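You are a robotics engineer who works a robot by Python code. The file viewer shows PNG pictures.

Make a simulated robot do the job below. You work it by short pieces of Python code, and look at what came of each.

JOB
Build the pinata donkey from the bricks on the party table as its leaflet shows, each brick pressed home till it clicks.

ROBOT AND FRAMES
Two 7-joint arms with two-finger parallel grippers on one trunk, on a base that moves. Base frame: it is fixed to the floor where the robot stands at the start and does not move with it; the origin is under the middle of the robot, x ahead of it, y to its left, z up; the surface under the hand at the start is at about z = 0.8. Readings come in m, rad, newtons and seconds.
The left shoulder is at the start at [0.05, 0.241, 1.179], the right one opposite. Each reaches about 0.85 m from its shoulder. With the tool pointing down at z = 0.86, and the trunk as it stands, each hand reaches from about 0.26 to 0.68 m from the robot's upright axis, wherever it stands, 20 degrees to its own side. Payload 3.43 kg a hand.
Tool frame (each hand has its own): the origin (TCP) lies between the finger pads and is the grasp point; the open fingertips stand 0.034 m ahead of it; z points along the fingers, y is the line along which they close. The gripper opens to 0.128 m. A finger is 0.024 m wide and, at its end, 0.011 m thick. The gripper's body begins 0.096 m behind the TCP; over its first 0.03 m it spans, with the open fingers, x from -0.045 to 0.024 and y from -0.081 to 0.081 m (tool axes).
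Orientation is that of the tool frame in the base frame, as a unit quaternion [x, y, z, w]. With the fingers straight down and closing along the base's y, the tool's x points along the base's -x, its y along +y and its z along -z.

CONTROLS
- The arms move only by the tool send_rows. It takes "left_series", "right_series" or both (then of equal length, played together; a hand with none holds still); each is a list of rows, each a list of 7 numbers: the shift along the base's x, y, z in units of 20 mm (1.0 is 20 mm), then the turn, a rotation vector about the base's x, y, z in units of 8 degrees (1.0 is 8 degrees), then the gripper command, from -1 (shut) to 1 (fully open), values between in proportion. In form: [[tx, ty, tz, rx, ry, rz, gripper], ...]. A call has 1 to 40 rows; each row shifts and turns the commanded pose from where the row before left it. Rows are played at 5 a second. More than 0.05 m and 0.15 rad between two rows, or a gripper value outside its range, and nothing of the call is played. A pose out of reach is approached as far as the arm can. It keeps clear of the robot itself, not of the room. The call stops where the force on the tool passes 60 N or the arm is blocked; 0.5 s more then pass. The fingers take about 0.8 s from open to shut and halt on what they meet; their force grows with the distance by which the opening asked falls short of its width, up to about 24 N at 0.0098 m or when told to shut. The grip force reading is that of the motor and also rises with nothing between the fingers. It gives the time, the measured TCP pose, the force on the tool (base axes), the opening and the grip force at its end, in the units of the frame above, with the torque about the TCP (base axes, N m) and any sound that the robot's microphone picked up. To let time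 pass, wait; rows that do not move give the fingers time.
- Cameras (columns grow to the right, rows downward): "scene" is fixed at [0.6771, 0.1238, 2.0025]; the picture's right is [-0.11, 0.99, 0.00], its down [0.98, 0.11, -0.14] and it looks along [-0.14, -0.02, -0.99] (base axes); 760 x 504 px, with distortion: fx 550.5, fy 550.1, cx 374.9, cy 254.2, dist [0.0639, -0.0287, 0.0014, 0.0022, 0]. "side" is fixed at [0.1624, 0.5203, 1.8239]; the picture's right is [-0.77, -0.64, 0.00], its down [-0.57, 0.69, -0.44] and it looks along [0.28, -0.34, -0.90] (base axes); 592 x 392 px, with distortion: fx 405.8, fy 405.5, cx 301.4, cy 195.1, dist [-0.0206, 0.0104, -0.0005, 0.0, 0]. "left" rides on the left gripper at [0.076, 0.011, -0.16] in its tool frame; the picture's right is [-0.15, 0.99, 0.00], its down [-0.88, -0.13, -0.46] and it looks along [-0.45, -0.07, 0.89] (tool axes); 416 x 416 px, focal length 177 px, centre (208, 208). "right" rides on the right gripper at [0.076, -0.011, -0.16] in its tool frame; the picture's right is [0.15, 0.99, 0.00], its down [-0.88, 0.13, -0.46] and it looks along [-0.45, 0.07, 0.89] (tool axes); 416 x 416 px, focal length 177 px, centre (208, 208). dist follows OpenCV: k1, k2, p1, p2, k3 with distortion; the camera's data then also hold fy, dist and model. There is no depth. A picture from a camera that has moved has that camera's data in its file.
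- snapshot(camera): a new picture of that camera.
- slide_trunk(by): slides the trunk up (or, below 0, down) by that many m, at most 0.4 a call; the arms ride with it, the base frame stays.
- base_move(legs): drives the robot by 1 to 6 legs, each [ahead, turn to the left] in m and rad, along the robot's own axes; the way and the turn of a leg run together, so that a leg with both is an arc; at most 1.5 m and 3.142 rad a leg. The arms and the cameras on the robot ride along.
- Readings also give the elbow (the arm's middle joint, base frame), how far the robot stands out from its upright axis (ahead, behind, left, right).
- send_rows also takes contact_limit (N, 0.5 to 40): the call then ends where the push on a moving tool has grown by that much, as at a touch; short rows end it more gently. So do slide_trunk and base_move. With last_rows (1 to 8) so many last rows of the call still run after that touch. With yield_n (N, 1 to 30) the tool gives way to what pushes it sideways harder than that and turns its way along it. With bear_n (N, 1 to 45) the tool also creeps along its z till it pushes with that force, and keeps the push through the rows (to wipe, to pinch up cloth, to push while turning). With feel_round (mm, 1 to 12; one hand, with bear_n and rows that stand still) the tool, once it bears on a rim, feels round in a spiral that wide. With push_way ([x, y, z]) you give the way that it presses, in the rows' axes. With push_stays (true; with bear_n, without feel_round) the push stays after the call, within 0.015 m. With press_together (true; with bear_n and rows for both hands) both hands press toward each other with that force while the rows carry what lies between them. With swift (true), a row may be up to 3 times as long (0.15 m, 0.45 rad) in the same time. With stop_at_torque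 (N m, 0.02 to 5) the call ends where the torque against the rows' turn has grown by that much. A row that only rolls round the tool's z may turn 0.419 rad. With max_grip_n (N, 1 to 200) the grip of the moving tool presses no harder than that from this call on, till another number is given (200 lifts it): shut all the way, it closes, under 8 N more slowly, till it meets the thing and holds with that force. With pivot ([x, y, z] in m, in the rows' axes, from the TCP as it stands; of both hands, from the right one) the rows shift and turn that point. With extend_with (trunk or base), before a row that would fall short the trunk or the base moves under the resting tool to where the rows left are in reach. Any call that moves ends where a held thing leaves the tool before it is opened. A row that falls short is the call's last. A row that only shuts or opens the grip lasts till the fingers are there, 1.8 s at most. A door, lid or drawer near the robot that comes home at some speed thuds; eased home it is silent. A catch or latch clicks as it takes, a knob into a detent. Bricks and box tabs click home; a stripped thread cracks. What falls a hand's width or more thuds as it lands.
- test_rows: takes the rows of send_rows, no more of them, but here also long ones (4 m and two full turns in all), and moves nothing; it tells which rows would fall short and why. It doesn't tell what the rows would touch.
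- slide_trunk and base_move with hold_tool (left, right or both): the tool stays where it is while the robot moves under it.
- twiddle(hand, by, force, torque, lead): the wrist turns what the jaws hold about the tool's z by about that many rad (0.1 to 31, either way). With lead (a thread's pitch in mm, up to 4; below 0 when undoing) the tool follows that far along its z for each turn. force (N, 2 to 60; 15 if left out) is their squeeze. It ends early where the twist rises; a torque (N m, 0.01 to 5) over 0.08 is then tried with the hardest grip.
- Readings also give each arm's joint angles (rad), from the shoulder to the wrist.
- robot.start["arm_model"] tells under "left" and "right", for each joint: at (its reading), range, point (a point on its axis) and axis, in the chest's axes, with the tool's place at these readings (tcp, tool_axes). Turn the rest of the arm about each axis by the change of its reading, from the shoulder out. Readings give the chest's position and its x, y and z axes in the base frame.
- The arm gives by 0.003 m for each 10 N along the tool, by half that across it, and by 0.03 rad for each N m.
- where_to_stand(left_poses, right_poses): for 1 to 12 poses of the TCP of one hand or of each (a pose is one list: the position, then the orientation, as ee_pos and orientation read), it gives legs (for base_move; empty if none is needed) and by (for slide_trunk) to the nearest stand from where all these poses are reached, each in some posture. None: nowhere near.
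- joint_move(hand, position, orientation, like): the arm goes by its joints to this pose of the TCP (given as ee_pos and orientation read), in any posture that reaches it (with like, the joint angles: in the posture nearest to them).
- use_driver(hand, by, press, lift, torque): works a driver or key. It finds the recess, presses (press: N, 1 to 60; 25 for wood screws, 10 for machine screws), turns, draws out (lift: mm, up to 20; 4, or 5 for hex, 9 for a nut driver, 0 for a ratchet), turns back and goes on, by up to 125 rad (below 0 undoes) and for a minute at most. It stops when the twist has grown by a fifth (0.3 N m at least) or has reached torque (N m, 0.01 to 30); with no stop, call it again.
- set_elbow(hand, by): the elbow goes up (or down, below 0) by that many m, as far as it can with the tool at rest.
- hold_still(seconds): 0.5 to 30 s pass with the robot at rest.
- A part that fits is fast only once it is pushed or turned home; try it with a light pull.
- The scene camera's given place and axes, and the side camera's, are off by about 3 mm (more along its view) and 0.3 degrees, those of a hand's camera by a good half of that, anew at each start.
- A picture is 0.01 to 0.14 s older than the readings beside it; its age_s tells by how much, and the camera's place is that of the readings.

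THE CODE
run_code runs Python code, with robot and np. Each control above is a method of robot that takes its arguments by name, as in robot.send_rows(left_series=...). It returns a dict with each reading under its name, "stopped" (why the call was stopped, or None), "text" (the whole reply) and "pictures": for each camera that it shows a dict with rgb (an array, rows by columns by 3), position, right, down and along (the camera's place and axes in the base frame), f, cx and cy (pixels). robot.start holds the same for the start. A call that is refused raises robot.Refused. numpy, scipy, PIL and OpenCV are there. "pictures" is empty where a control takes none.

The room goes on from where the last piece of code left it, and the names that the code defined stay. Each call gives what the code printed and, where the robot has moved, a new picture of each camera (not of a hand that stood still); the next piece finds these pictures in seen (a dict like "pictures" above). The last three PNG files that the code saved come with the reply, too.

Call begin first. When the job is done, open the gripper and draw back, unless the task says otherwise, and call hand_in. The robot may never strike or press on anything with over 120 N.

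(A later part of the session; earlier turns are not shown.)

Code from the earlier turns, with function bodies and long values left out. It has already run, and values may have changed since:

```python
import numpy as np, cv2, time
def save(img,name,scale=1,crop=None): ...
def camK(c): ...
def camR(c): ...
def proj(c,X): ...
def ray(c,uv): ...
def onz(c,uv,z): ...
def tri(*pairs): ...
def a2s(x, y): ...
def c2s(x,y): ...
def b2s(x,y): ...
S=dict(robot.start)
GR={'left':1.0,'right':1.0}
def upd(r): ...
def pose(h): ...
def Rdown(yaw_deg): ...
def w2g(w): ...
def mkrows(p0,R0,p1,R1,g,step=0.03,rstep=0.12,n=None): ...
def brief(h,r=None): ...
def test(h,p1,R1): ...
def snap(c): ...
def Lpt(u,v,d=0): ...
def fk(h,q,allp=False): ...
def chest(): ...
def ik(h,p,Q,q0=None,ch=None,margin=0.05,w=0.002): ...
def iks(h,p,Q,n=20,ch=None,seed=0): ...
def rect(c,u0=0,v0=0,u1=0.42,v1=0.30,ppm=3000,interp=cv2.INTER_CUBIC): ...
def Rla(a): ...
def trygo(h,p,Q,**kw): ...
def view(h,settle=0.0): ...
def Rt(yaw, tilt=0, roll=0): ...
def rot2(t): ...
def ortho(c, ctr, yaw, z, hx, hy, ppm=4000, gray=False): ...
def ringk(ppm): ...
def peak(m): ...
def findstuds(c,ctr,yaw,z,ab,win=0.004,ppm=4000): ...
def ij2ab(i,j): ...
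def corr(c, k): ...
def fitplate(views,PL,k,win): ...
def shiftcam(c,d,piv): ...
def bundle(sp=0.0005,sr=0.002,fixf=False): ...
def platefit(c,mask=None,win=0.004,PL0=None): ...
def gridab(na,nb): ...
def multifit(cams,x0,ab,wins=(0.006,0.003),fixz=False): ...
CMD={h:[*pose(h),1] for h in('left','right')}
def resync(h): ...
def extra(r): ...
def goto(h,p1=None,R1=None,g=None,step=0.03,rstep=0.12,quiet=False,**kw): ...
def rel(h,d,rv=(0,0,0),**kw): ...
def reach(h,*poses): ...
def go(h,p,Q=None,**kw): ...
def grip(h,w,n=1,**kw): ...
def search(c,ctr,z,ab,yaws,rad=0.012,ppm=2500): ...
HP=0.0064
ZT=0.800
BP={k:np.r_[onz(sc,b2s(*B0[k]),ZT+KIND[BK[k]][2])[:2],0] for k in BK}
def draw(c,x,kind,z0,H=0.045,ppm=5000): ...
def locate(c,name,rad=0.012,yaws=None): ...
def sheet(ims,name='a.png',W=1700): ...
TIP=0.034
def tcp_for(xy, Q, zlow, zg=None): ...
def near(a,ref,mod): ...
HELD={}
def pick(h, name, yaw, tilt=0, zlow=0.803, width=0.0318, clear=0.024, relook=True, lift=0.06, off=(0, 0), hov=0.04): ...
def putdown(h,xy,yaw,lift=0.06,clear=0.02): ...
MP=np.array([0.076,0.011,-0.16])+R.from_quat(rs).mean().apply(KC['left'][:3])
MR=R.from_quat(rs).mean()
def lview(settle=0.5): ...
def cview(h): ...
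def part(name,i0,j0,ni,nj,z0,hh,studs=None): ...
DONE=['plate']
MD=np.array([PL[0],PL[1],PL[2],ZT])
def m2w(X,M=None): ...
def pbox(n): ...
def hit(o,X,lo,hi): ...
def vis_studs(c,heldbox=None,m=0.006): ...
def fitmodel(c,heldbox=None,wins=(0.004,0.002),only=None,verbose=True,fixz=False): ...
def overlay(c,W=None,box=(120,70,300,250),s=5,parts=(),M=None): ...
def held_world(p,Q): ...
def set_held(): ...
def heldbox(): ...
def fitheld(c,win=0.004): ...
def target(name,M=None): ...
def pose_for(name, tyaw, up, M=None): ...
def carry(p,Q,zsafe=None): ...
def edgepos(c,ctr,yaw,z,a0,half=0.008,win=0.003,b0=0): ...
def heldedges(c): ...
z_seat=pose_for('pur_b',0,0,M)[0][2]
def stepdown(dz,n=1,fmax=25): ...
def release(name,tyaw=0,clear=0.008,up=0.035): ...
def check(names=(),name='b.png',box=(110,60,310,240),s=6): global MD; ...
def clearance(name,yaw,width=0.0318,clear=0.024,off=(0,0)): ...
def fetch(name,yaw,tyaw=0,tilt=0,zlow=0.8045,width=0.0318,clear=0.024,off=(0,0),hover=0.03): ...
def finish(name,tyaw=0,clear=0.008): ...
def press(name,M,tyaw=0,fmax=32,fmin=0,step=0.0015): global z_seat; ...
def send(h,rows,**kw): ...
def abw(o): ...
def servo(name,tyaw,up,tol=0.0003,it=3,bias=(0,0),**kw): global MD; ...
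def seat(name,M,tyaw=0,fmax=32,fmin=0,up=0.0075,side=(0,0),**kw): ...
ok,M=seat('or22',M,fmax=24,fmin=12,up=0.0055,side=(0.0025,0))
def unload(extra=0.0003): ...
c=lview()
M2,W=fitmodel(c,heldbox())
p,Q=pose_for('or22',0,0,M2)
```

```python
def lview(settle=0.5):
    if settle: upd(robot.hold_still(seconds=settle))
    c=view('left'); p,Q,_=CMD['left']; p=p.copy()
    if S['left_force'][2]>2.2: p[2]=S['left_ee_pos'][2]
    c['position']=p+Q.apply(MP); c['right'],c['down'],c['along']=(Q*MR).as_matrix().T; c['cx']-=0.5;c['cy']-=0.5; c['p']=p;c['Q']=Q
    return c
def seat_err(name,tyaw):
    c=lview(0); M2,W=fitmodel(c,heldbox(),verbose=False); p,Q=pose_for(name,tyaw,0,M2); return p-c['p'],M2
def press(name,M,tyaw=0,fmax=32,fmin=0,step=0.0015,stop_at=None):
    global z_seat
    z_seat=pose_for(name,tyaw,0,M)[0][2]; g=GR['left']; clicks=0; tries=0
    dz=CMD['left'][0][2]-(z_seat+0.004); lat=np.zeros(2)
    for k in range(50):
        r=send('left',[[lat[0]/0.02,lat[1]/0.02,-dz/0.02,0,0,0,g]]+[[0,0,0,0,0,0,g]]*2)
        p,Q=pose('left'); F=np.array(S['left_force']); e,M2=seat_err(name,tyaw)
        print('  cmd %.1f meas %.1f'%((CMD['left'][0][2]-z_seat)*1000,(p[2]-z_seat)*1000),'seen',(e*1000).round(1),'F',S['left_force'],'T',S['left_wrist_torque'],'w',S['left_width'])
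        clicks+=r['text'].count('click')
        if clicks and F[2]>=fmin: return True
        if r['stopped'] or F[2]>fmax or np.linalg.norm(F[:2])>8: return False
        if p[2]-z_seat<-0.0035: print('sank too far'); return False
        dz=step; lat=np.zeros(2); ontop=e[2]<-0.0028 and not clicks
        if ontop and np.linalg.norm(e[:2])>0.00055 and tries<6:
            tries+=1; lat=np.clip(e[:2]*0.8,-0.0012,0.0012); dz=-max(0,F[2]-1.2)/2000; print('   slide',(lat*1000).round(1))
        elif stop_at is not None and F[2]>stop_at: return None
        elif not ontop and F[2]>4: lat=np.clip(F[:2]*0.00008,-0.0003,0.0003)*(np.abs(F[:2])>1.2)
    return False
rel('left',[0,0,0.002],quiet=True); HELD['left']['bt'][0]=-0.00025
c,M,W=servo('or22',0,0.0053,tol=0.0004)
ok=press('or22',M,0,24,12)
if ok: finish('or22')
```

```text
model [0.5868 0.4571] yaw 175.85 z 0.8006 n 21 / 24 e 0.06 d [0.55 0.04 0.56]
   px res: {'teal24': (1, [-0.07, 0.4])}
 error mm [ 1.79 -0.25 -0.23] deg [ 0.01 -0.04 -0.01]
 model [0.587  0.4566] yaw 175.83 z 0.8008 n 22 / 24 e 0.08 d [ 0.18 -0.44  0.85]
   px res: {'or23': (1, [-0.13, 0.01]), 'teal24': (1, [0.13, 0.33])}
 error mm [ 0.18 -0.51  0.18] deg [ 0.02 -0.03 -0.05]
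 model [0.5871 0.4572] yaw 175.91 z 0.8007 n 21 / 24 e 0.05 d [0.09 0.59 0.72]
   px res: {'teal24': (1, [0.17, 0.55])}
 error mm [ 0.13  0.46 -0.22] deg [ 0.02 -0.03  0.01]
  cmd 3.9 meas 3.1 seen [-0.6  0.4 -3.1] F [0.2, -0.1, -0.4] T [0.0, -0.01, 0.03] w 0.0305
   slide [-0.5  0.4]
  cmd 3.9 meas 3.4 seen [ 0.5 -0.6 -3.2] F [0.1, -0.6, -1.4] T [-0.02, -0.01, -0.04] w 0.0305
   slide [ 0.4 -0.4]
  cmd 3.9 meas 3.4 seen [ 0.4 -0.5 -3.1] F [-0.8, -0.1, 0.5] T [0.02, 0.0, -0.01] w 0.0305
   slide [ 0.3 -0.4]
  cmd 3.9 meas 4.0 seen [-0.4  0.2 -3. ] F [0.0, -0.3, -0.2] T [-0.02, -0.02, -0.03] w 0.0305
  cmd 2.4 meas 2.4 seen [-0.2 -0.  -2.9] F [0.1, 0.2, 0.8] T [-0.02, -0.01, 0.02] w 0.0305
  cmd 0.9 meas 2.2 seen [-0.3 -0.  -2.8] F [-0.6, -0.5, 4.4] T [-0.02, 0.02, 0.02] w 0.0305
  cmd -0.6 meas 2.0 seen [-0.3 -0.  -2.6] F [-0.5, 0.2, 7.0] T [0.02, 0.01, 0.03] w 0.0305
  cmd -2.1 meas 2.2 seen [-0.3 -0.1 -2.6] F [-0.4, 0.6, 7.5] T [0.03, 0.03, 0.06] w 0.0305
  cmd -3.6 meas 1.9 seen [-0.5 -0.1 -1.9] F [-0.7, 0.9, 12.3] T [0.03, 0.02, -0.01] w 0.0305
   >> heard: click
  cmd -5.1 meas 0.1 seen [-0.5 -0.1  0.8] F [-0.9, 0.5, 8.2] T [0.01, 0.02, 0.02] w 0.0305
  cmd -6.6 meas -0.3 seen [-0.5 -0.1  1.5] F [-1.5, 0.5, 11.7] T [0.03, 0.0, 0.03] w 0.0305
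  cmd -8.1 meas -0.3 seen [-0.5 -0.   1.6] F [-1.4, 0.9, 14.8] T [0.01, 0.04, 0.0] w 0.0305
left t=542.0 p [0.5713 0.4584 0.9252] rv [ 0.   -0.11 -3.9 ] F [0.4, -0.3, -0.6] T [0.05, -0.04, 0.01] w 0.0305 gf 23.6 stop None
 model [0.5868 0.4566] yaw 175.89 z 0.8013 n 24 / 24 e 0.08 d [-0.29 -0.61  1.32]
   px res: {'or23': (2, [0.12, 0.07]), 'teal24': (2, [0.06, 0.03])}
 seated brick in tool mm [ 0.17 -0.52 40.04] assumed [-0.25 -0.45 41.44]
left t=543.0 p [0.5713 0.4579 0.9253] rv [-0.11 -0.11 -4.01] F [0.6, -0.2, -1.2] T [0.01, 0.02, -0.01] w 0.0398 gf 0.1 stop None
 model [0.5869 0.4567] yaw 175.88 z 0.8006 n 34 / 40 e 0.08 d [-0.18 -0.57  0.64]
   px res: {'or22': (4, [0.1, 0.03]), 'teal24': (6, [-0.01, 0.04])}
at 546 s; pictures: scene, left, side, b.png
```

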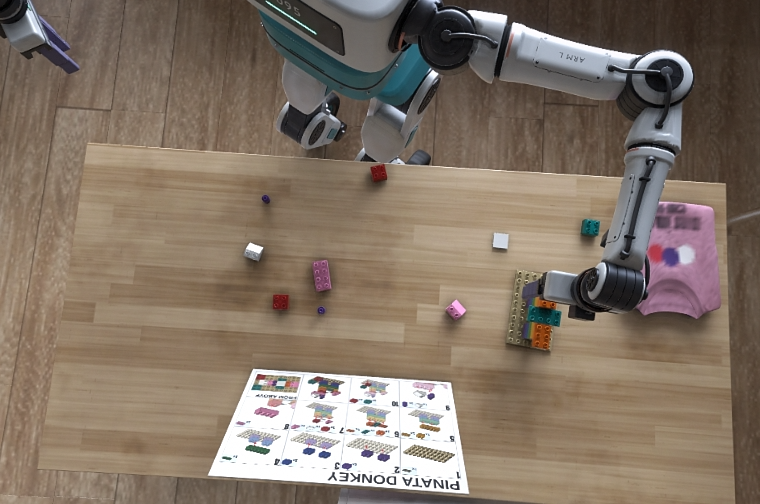

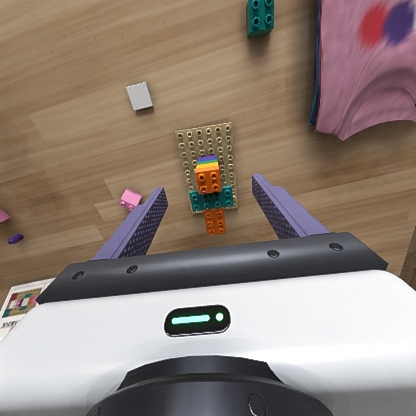

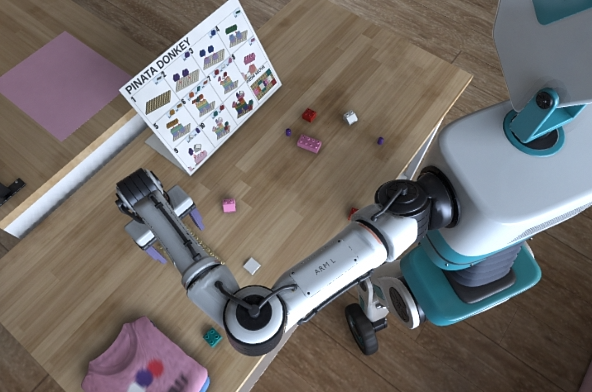

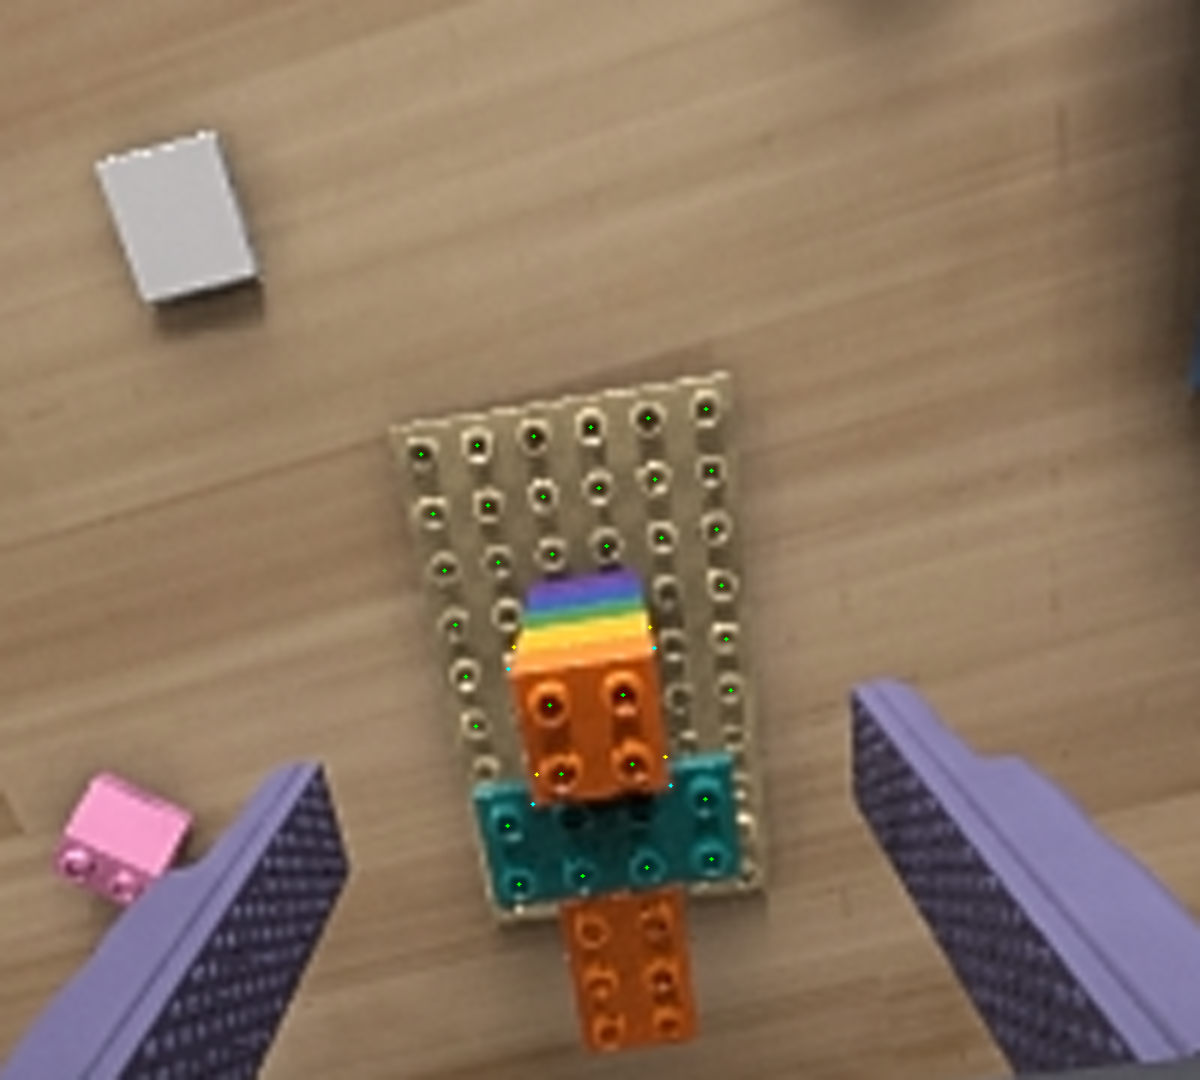

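```python
def white_edge(c,ctr,yaw,z,a0,b0,half=0.004,win=0.004):
    a=np.arange(a0-win,a0+win,0.0001); b=np.linspace(b0-half,b0+half,15)
    A,B=np.meshgrid(a,b); xy=np.stack([A,B],-1)@rot2(yaw).T+np.array(ctr[:2])
    uv=proj(c,np.dstack([xy,np.full(A.shape,z)])).astype(np.float32)
    pr=cv2.remap(c['rgb'].astype(np.float32),uv[...,0],uv[...,1],cv2.INTER_LINEAR).mean(0)
    s=pr[:,2]-pr[:,0]; lo=s[-12:].mean();hi=s[:12].mean(); f=np.clip((s-lo)/(hi-lo),0,1)
    return a[0]+f.sum()*0.0001
def fit_tile(c,x,z0,sides=(0,1,2,3)):
    x=np.array(x[:3],float)
    for it in range(3):
        e={}
        for k in sides:
            t=x[2]+k*np.pi/2; n=np.array([np.cos(t),np.sin(t)]); facing=(c['position'][:2]-x[:2])@n>0.0158
            e[k]=[white_edge(c,x,t,z0 if facing else z0+HP,0.0158,b) for b in(-0.008,0.008)]
        d=np.zeros(2)
        for k in sides: t=x[2]+k*np.pi/2; d+=0.5*np.mean(e[k])*np.array([np.cos(t),np.sin(t)])
        x[:2]+=d; x[2]-=np.mean([(e[k][1]-e[k][0])/0.016 for k in sides])
    print('  half sizes',{k:round(np.mean(v)*1000,2) for k,v in e.items()}); return x
_locate=locate
def locate(c,name,rad=0.012,yaws=None):
    if name!='tile': return _locate(c,name,rad,yaws)
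    x=fit_tile(c,BP[name],ZT); print('tile',x[:2],np.degrees(x[2])); BP[name]=x; return draw(c,x,'tile',ZT)
_fitheld=fitheld
def fitheld(c,win=0.004):
    H=HELD['left']
    if H['name']!='tile': return _fitheld(c,win)
    b,yw=held_world(c['p'],c['Q']); x=fit_tile(c,[b[0],b[1],yw],b[2],(0,2)); bt=c['Q'].inv().apply(np.r_[x[:2],b[2]]-c['p'])
    print(' held tile',(bt*1000).round(2),'dyaw',np.degrees(x[2]-yw)); H['meas'].append(bt); return draw(c,x,'tile',b[2])
Q=Rt(0); carry(tcp_for(BP['tile'],Q,0.8025)+[0,0,0.04],Q)
ims=[pick('left','tile',0,0,zlow=0.8023,lift=0)]; set_held(); H=HELD['left']; H['bt'][1]=-0.0005
c=lview(); M,W=fitmodel(c,heldbox())
rel('left',[0,0,0.04],step=0.015); c=lview(); ims.append(fitheld(c)); heldedges(c); sheet(ims); print(H['bt'])
```

```text
half sizes {0: np.float64(16.27), 1: np.float64(16.16), 2: np.float64(16.43), 3: np.float64(16.23)}
tile [0.4459 0.3756] -0.7790876287610871
left t=555.3 p [0.4458 0.3745 0.8348] rv [-0.11 -0.11 -0.92] F [0.6, -1.0, -0.6] T [0.01, 0.01, -0.01] w 0.0312 gf 24.6 stop None
 model [0.5869 0.4567] yaw 175.88 z 0.8000 n 0 / 0 e 0.00 d [0. 0. 0.]
   px res: {}
left t=556.8 p [0.4452 0.3764 0.8759] rv [ 0.   -0.11 -0.92] F [0.2, 0.1, 0.4] T [0.0, 0.02, -0.01] w 0.0312 gf 24.3 stop None
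  half sizes {0: np.float64(16.09), 2: np.float64(16.1)}
 held tile [ 0.41 -0.5  36.07] dyaw 0.5240823660212622
 edges -> tool x mm {'near_bot': (0.19, 149), 'far_top': (0.39, 39), 'near_top': (1.99, 150)}
[-0.     -0.0005  0.0361]
at 557 s; pictures: scene, left, side, a.png
```

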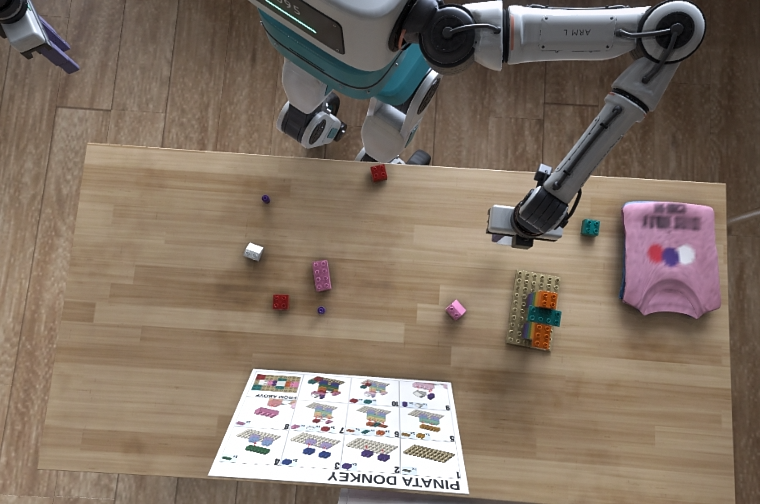

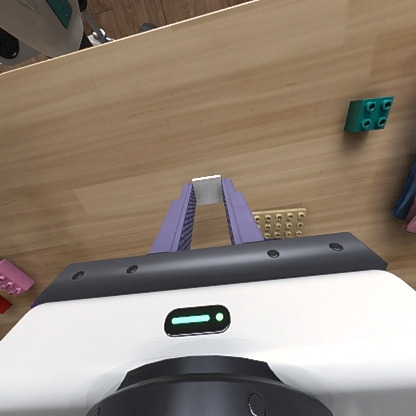

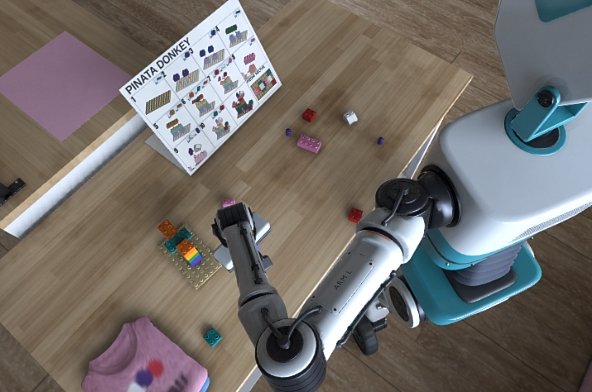

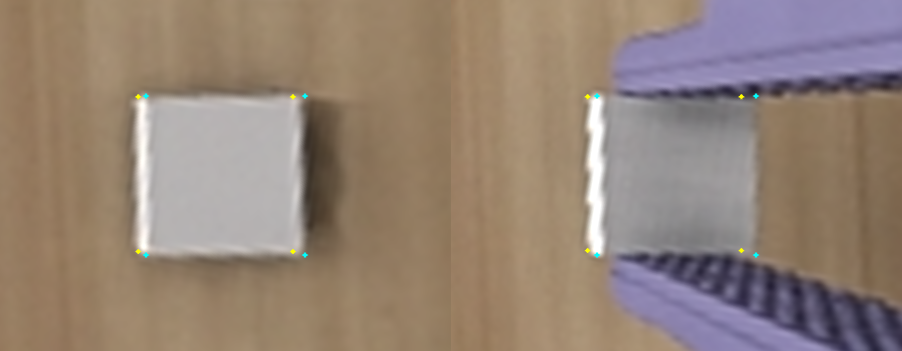

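```python
H['bt'][0]=0.0009
p,Q=pose_for('tile',0,0.03); carry(p,Q); c=lview(); M,W=fitmodel(c,heldbox()); MD[:3]=M[:3]
side=np.array([-0.0025,0]); p,Q=pose_for('tile',0,0.0062,M); p=p+abw(side)
go('left',np.r_[p[:2],CMD['left'][0][2]],Q,quiet=True); go('left',p,Q,step=0.008,contact_limit=5,quiet=True)
c,M,W=servo('tile',0,0.0062,tol=0.0004,bias=side*0.1)
ok=press('tile',M,0,fmax=16,fmin=0,stop_at=10); print(ok)
c=lview(0); save(c['rgb'],'a.png',12,(165,135,255,235))
```

```text
model [0.5867 0.4565] yaw 176.14 z 0.8002 n 28 / 30 e 0.06 d [-0.13 -0.16  0.18]
   px res: {'or22': (4, [0.14, -0.2])}
 model [0.5873 0.4559] yaw 176.00 z 0.7996 n 31 / 32 e 0.08 d [ 0.53 -0.6  -0.39]
   px res: {'or22': (4, [0.17, -0.22]), 'or23': (3, [0.05, 0.18])}
 error mm [-1.77 -0.46 -0.49] deg [-0.01 -0.03 -0.14]
 model [0.5866 0.4556] yaw 175.93 z 0.8007 n 32 / 32 e 0.08 d [-0.62 -0.34  0.68]
   px res: {'or22': (4, [0.11, -0.27]), 'or23': (4, [0.05, 0.1])}
 error mm [-0.79 -0.39  1.08] deg [-0.03 -0.04 -0.21]
 model [0.5875 0.4562] yaw 175.91 z 0.8004 n 30 / 32 e 0.09 d [0.83 0.6  0.35]
   px res: {'or22': (4, [0.1, -0.2]), 'or23': (2, [0.14, 0.19])}
 error mm [ 0.55  0.51 -0.34] deg [-0.05 -0.06 -0.22]
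  cmd 4.0 meas 3.7 seen [-0.8  0.6 -4.7] F [0.0, -0.4, 0.3] T [0.03, -0.01, -0.05] w 0.0312
   slide [-0.6  0.5]
  cmd 3.9 meas 3.7 seen [ 0.1 -0.3 -4.4] F [0.6, -0.2, -1.0] T [0.02, -0.03, -0.01] w 0.0312
  cmd 2.5 meas 3.2 seen [-0.1  0.1 -2.9] F [0.2, -0.8, 0.9] T [0.01, -0.03, 0.0] w 0.0312
  cmd 1.0 meas 2.9 seen [-0.2 -0.  -2.8] F [0.0, 1.2, 4.3] T [-0.01, 0.02, -0.04] w 0.0312
  cmd -0.5 meas 3.2 seen [-0.2 -0.  -2.4] F [-0.1, -0.3, 5.6] T [-0.02, 0.04, -0.09] w 0.0312
  cmd -2.0 meas 2.9 seen [-0.3  0.  -1.8] F [-0.4, -0.5, 9.7] T [0.0, 0.04, -0.05] w 0.0312
  cmd -3.5 meas 2.8 seen [-0.3  0.1 -1.4] F [-0.8, 1.7, 11.2] T [0.05, 0.0, -0.1] w 0.0312
None
at 571 s; pictures: scene, left, side, a.png
```

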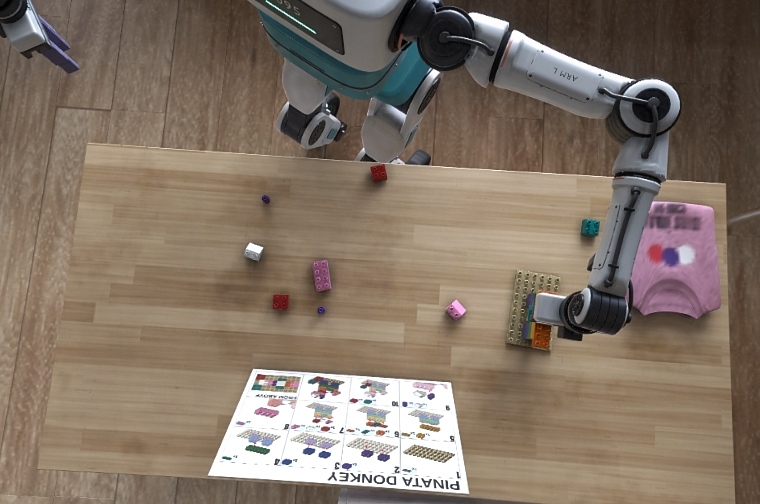

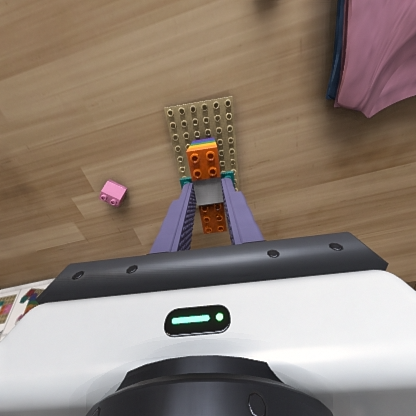

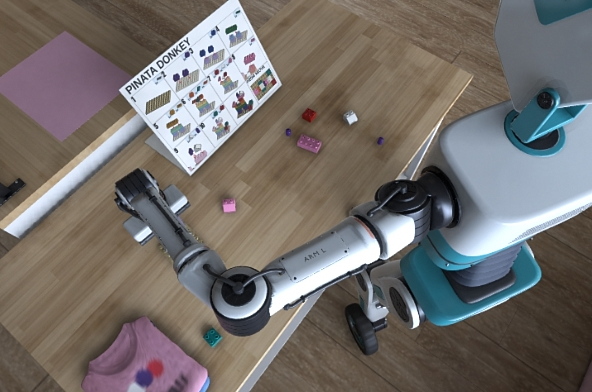

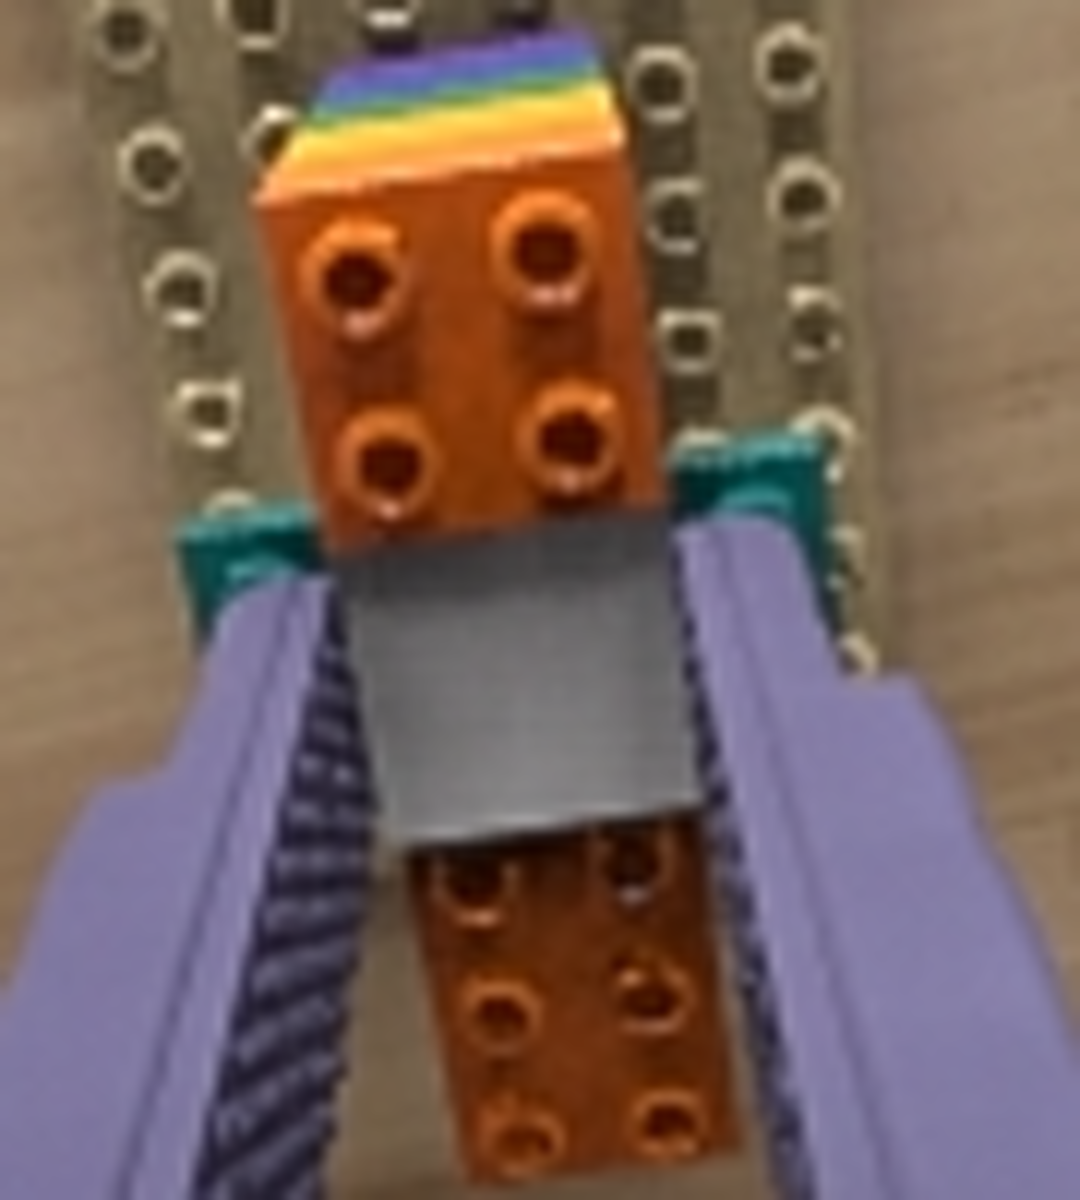

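```python
unload(-0.0003); grip('left',0.042); rel('left',[0,0,0.025],step=0.008,contact_limit=5,quiet=True); HELD['left']=None
c=lview(); M,W=fitmodel(c); MD[:3]=M[:3]
im1=overlay(c,W,parts=['tile'],M=M,box=(160,130,260,230),s=8)
grip('left',0.001); brief('left')
def fingerpress(X,M,tyaw=0,fmax=22,fmin=12,start=0.006):
    # X: model point (a,b,z) that the middle of the shut fingertips has at the end
    Q=Rt(np.degrees(M[2])-180+tyaw); pt=m2w(X,M)[0]-Q.apply([0,-0.0005,TIP]); g=GR['left']
    go('left',np.r_[pt[:2],CMD['left'][0][2]],Q,quiet=True); go('left',pt+[0,0,start],Q,step=0.008,contact_limit=4,quiet=True); clicks=0
    for k in range(30):
        r=send('left',[[0,0,-0.0015/0.02,0,0,0,g]]+[[0,0,0,0,0,0,g]]*2); p,_=pose('left'); F=np.array(S['left_force'])
        print('  cmd %.1f meas %.1f'%((CMD['left'][0][2]-pt[2])*1000,(p[2]-pt[2])*1000),'F',S['left_force'],'T',S['left_wrist_torque']); clicks+=r['text'].count('click')
        if (clicks and F[2]>fmin) or F[2]>fmax or r['stopped'] or p[2]-pt[2]<-0.004: break
    rel('left',[0,0,pt[2]+0.03-CMD['left'][0][2]],step=0.006,quiet=True); return clicks
lo,hi=pbox('tile'); n=fingerpress(np.r_[(lo+hi)[:2]/2+[-0.0005,0],hi[2]],M); print('clicks',n)
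if n: DONE.append('tile')
rel('left',[0,0,0.01],g=w2g(0.1),quiet=True); c=check(['tile']); sheet([im1])
```

```text
left t=571.9 p [0.6041 0.4565 0.9288] rv [ 0.    0.23 -4.01] F [-0.7, 0.3, 0.1] T [-0.04, -0.01, -0.02] w 0.0312 gf 23.8 stop None
 model [0.5875 0.4564] yaw 176.07 z 0.8004 n 31 / 36 e 0.07 d [-0.01  0.27  0.36]
   px res: {'or22': (4, [0.12, -0.04]), 'or23': (3, [-0.01, 0.03])}
left t=575.6 p [0.6044 0.4554 0.9525] rv [ 0.    0.23 -4.01] F [0.0, 0.8, 0.1] T [0.02, -0.02, -0.01] w 0.0 gf 17.4 stop None
  cmd 4.6 meas 4.9 F [0.8, -0.7, -0.9] T [0.01, 0.0, 0.04]
  cmd 3.2 meas 4.0 F [0.3, -0.3, 0.5] T [0.01, -0.04, 0.01]
  cmd 1.8 meas 3.0 F [-0.3, -0.2, 1.2] T [0.04, 0.04, 0.02]
  cmd 0.3 meas 2.9 F [-0.5, -0.4, 3.7] T [0.03, 0.08, -0.01]
  cmd -1.2 meas 2.7 F [-1.0, 0.4, 9.0] T [0.01, 0.06, -0.01]
  cmd -2.7 meas 2.6 F [-0.7, 1.1, 9.6] T [0.02, 0.02, -0.02]
  cmd -4.2 meas 2.5 F [0.1, 1.0, 12.6] T [0.01, 0.03, -0.04]
   >> heard: click
  cmd -5.7 meas -0.8 F [0.5, 0.8, 11.7] T [0.03, 0.02, -0.02]
  cmd -7.2 meas -0.9 F [0.4, 1.1, 13.9] T [0.03, 0.08, -0.05]
clicks 1
 model [0.587  0.4569] yaw 175.95 z 0.8014 n 35 / 40 e 0.09 d [-0.42  0.45  1.36]
   px res: {'or22': (4, [-0.1, 0.17]), 'or23': (2, [-0.01, 0.03]), 'teal24': (4, [-0.03, 0.03])}
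at 587 s; pictures: scene, left, side, b.png, a.png
```

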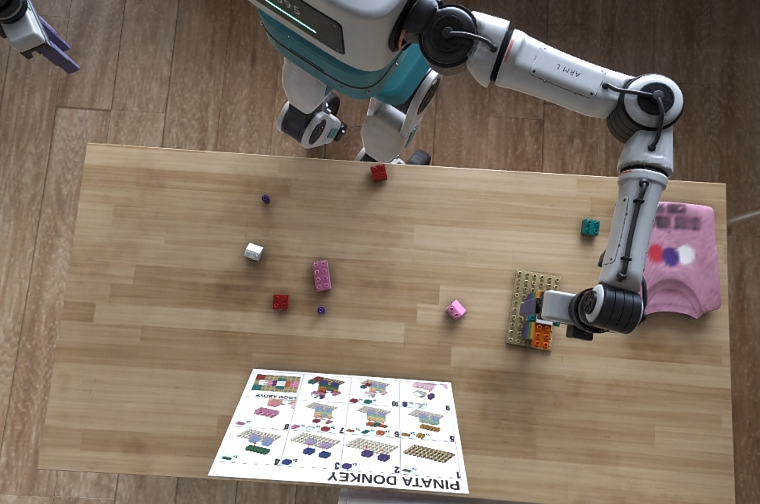

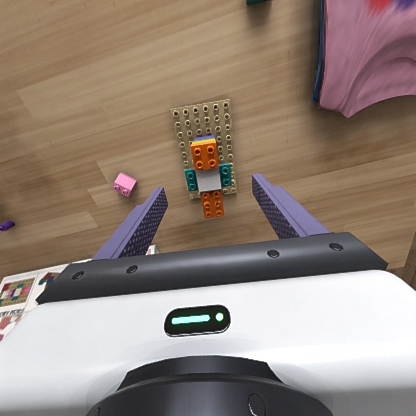

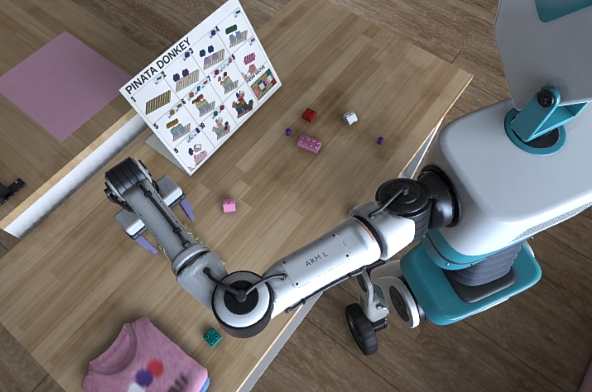

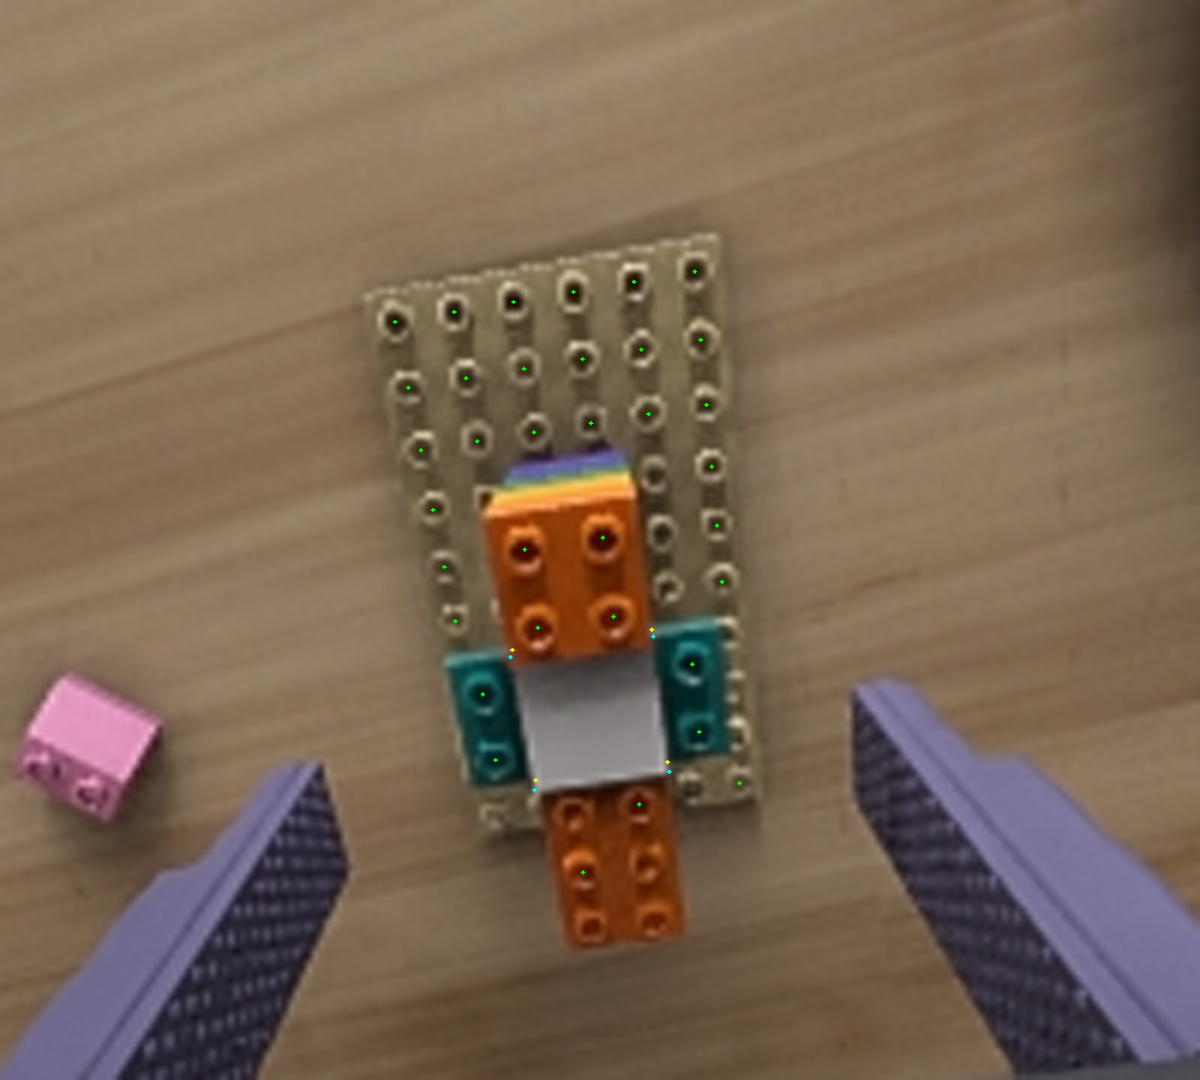

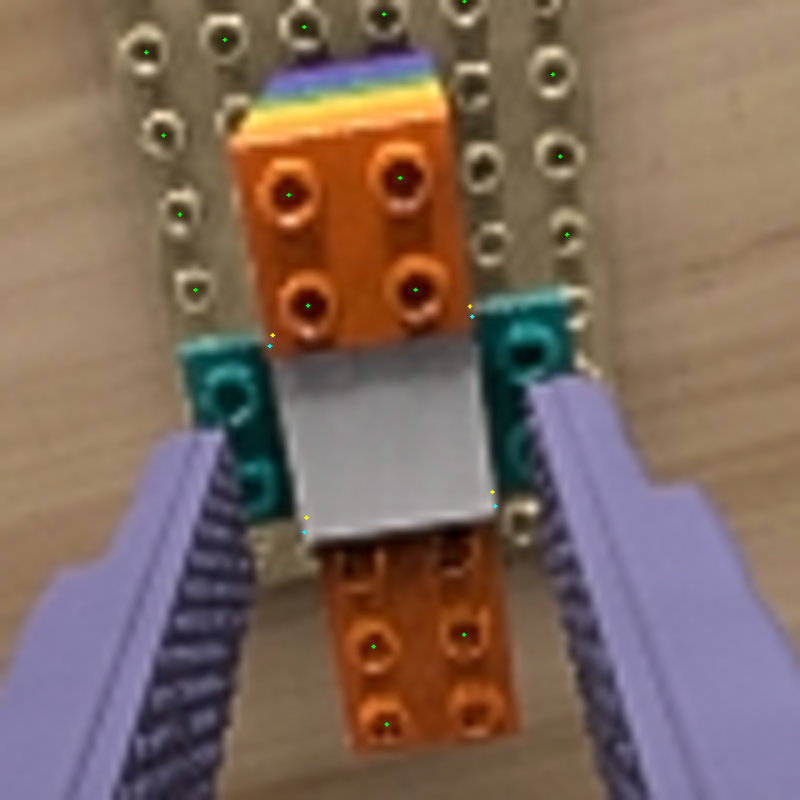

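```python
def set_held():
    H=HELD['left']; Q=H['Q']; b=Q.inv().apply(np.r_[H['bp'][:2],ZT]-H['p']); b[1]=0
    yw=np.radians(near(H['yaw'],np.degrees(H['bp'][2]),90))
    H['bt']=b; H['at']=Q.inv().apply([np.cos(yw),np.sin(yw),0]); H['meas']=[]; H['bt0']=b.copy()
carry(np.array([0.625,0.28,0.90]),Rt(-43)); c=lview(); ims=[locate(c,'pslope')]
sheet(ims); assert abs(near(np.degrees(BP['pslope'][2]),137,360)-137)<20
ims.append(pick('left','pslope',-43,0,zlow=0.803)); putdown('left',(0.56,0.21),-123)
print(BP['pslope'],np.degrees(BP['pslope'][2]))
rel('left',[0,0,0.01],g=w2g(0.07),quiet=True); go('left',[0.56,0.21,0.91],Rt(-35),quiet=True); go('left',[0.56,0.21,0.91],Rt(57))
ims.append(locate(lview(),'pslope',0.006)); sheet(ims)
```

```text
pslope score 0.56 [0.6178 0.2808] yaw 317.6 [np.int64(2)] 0.02 moved [ 9.3 -7.9]
Traceback (most recent call last):
  File "code44", line 7, in <module>
    sheet(ims); assert abs(near(np.degrees(BP['pslope'][2]),137,360)-137)<20
                       ^^^^^^^^^^^^^^^^^^^^^^^^^^^^^^^^^^^^^^^^^^^^^^^^^^^^^
AssertionError
at 591 s; pictures: scene, left, side, a.png
```

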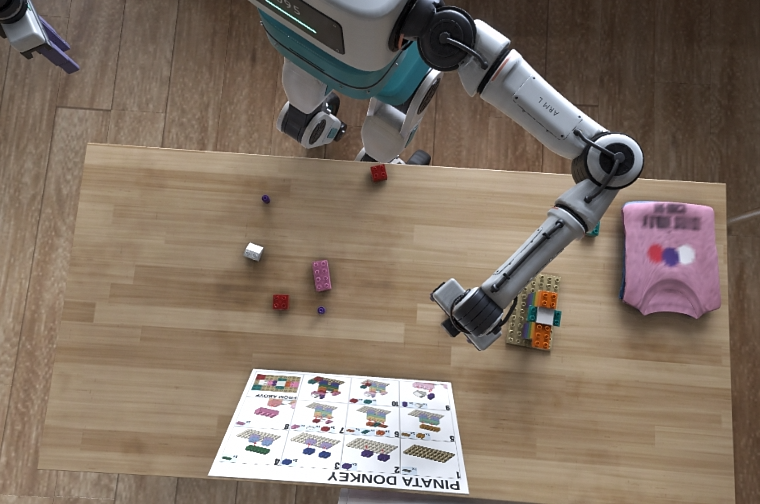

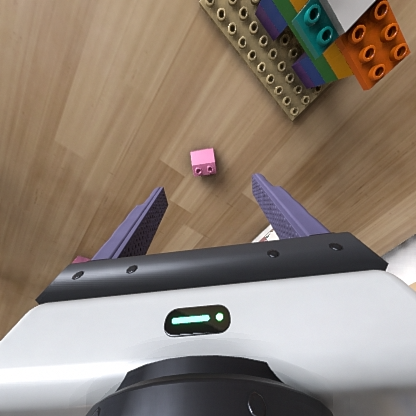

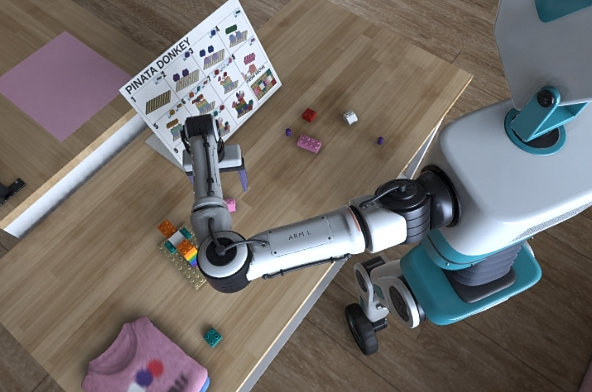

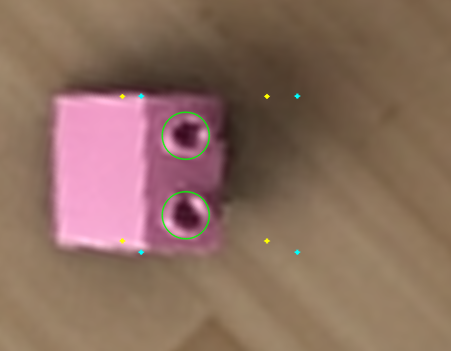

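```python
BP['pslope']=np.array([0.6061,0.2915,np.radians(137.6)])
ims=[locate(lview(0),'pslope',0.005,np.radians(np.arange(128,148,2.)))]
ims.append(pick('left','pslope',-43,0,zlow=0.803)); putdown('left',(0.56,0.21),-123)
print(BP['pslope'],np.degrees(BP['pslope'][2]))
rel('left',[0,0,0.01],g=w2g(0.07),quiet=True); go('left',[0.56,0.21,0.91],Rt(-35),quiet=True); go('left',[0.56,0.21,0.91],Rt(57))
ims.append(locate(lview(),'pslope',0.005,np.radians(np.arange(47,68,2.)))); sheet(ims)
```

```text
pslope score 0.55 [0.6061 0.2916] yaw 137.5 [np.int64(2)] 0.02 moved [0.  0.1]
pslope score 0.50 [0.6058 0.292 ] yaw 136.8 [np.int64(2)] 0.01 moved [-0.3  0.4]
left t=595.6 p [0.6066 0.2911 0.8358] rv [  0.12   0.   -43.33] F [-1.1, -0.7, -0.2] T [0.01, 0.0, -0.02] w 0.031 gf 23.8 stop None
left t=601.8 p [0.5615 0.2091 0.8364] rv [  -0.14   -0.14 -122.87] F [-0.6, -0.5, -0.3] T [0.02, 0.01, 0.02] w 0.031 gf 23.8 stop None
[0.56   0.21   0.9948] 57.00000000000001
left t=610.8 p [0.5608 0.2086 0.91  ] rv [-0.12  0.12 56.97] F [-0.5, 0.4, -0.1] T [-0.02, -0.03, -0.01] w 0.0697 gf 0.0 stop None
pslope score 0.47 [0.5599 0.2085] yaw 56.0 [np.int64(2)] 0.00 moved [-0.1 -1.5]
at 611 s; pictures: scene, left, side, a.png
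```

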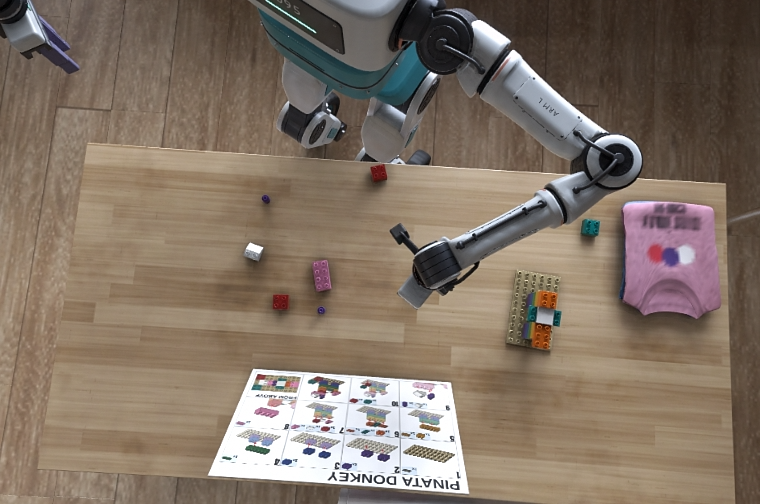

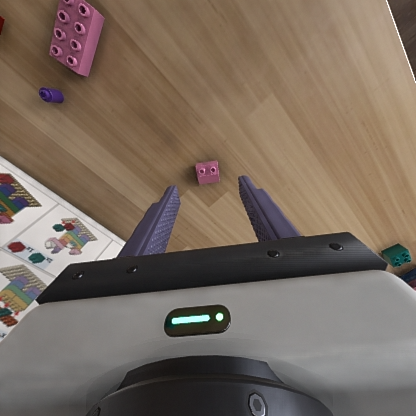

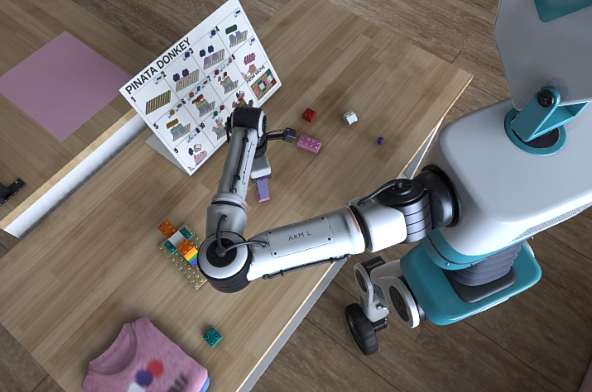

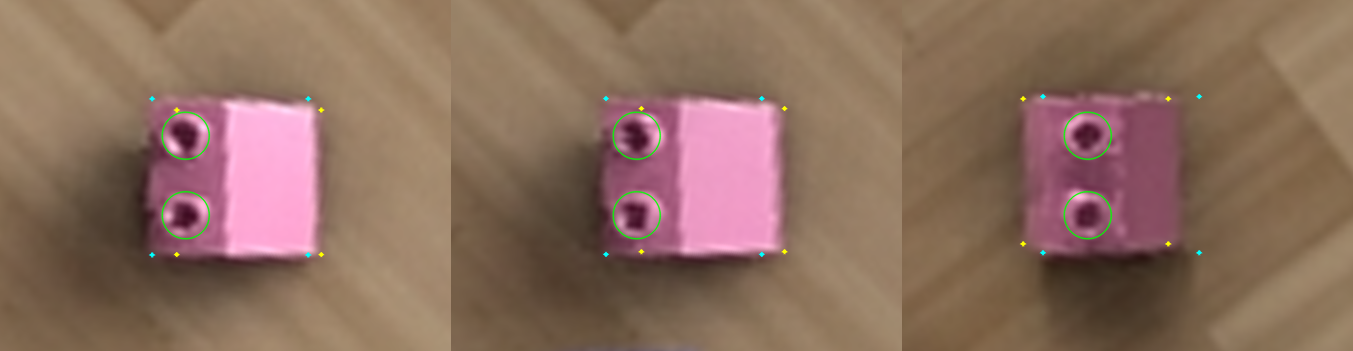

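```python
M=fetch('pslope',57,zlow=0.803,off=(-0.002,0)); HELD['left']['bt'][0]+=0.0002
ok,M=seat('pslope',M,fmax=18,fmin=0,up=0.006)
if ok: finish('pslope')
```

```text
clearance (0.15422987327617985, 'pink24')
pslope score 0.48 [0.5597 0.2081] yaw 57.3 [np.int64(2)] 0.00 moved [-0.2 -0.4]
left t=618.8 p [0.5585 0.206  0.8357] rv [ 0.12  0.   57.23] F [0.4, 0.4, -0.6] T [-0.01, 0.06, 0.03] w 0.0306 gf 24.5 stop None
 held pslope in tool mm [-2.26 -0.33 36.8 ] dyaw -1.62 [np.int64(2)] e 0.02
 held pslope in tool mm [-1.88 -0.41 36.8 ] dyaw -0.02 [np.int64(2)] e 0.02
 edges -> tool x mm {'near_bot': (-2.67, 184), 'far_top': (-1.37, 4), 'near_top': (-3.37, 140)}
 use [-2.07 -0.45 36.8 ] from pick [-2.07  0.   36.8 ]
 model [0.5871 0.4565] yaw 176.02 z 0.8024 n 28 / 28 e 0.09 d [ 0.06 -0.4   2.41]
   px res: {'or22': (4, [0.22, 0.53]), 'or23': (2, [-0.05, -0.05]), 'teal24': (4, [0.08, -0.0])}
 model [0.5872 0.4566] yaw 176.10 z 0.8020 n 28 / 28 e 0.06 d [0.13 0.09 2.01]
   px res: {'or22': (4, [0.21, 0.67]), 'or23': (2, [0.02, -0.01]), 'teal24': (4, [-0.03, 0.01])}
 error mm [ 0.09  0.18 -0.33] deg [0.   0.03 0.09]
  cmd 3.9 meas 2.9 seen [ 0.1  1.  -4. ] F [0.2, -0.2, 0.4] T [-0.02, 0.03, -0.01] w 0.0306
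   slide [0.1 0.8]
  cmd 3.8 meas 2.9 seen [ 0.2 -0.  -3.9] F [-0.7, -0.3, -0.2] T [-0.01, -0.02, 0.02] w 0.0306
  cmd 2.3 meas 2.4 seen [ 0.3 -0.1 -2.9] F [0.0, 0.1, -0.5] T [-0.04, -0.01, 0.02] w 0.0306
  cmd 0.9 meas 1.6 seen [-0.  -0.1 -1.6] F [0.3, -1.4, 0.5] T [0.0, 0.02, 0.01] w 0.0306
  cmd -0.6 meas 1.2 seen [-0.1 -0.  -0.8] F [-1.1, 0.5, 2.9] T [0.02, 0.03, 0.05] w 0.0306
  cmd -2.1 meas -0.1 seen [-0.2  0.  -0.2] F [0.8, 0.7, 5.1] T [-0.01, 0.02, 0.05] w 0.0306
  cmd -3.6 meas -0.3 seen [-0.2  0.1  0.1] F [-1.1, 0.1, 7.3] T [0.0, 0.03, 0.05] w 0.0306
  cmd -5.1 meas -0.5 seen [-0.3  0.1  0.6] F [-0.5, -0.3, 8.6] T [0.0, -0.02, 0.02] w 0.0306
  cmd -6.6 meas -1.4 seen [-0.3  0.   2.1] F [-1.0, 0.1, 8.5] T [0.01, 0.01, 0.02] w 0.0306
   >> heard: click
  cmd -8.1 meas -1.7 seen [-0.4 -0.   3.2] F [-0.2, -0.4, 9.8] T [-0.03, 0.0, 0.07] w 0.0306
left t=634.7 p [0.6486 0.4528 0.9267] rv [ 0.   -0.34 -3.9 ] F [0.0, 0.3, 0.9] T [0.0, -0.11, 0.02] w 0.0306 gf 23.9 stop None
 model [0.5871 0.4573] yaw 175.67 z 0.8022 n 28 / 28 e 0.07 d [-0.1   0.74  2.21]
   px res: {'or22': (4, [0.32, 0.69]), 'or23': (2, [-0.03, -0.11]), 'teal24': (4, [0.08, 0.05])}
 seated brick in tool mm [-1.65 -0.56 34.34] assumed [-1.87 -0.45 36.8 ]
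left t=635.5 p [0.6489 0.4529 0.9268] rv [-0.11  0.11 -4.01] F [-0.6, -0.2, -0.1] T [0.02, 0.02, 0.04] w 0.0398 gf 0.1 stop None
 model [0.5876 0.4573] yaw 175.48 z 0.8006 n 33 / 34 e 0.06 d [0.41 0.76 0.64]
   px res: {'or22': (4, [0.04, 0.08]), 'or23': (2, [0.08, 0.03]), 'pslope': (2, [0.03, -0.19]), 'teal24': (4, [0.01, -0.03])}
at 639 s; pictures: scene, left, side, a.png, b.png
```

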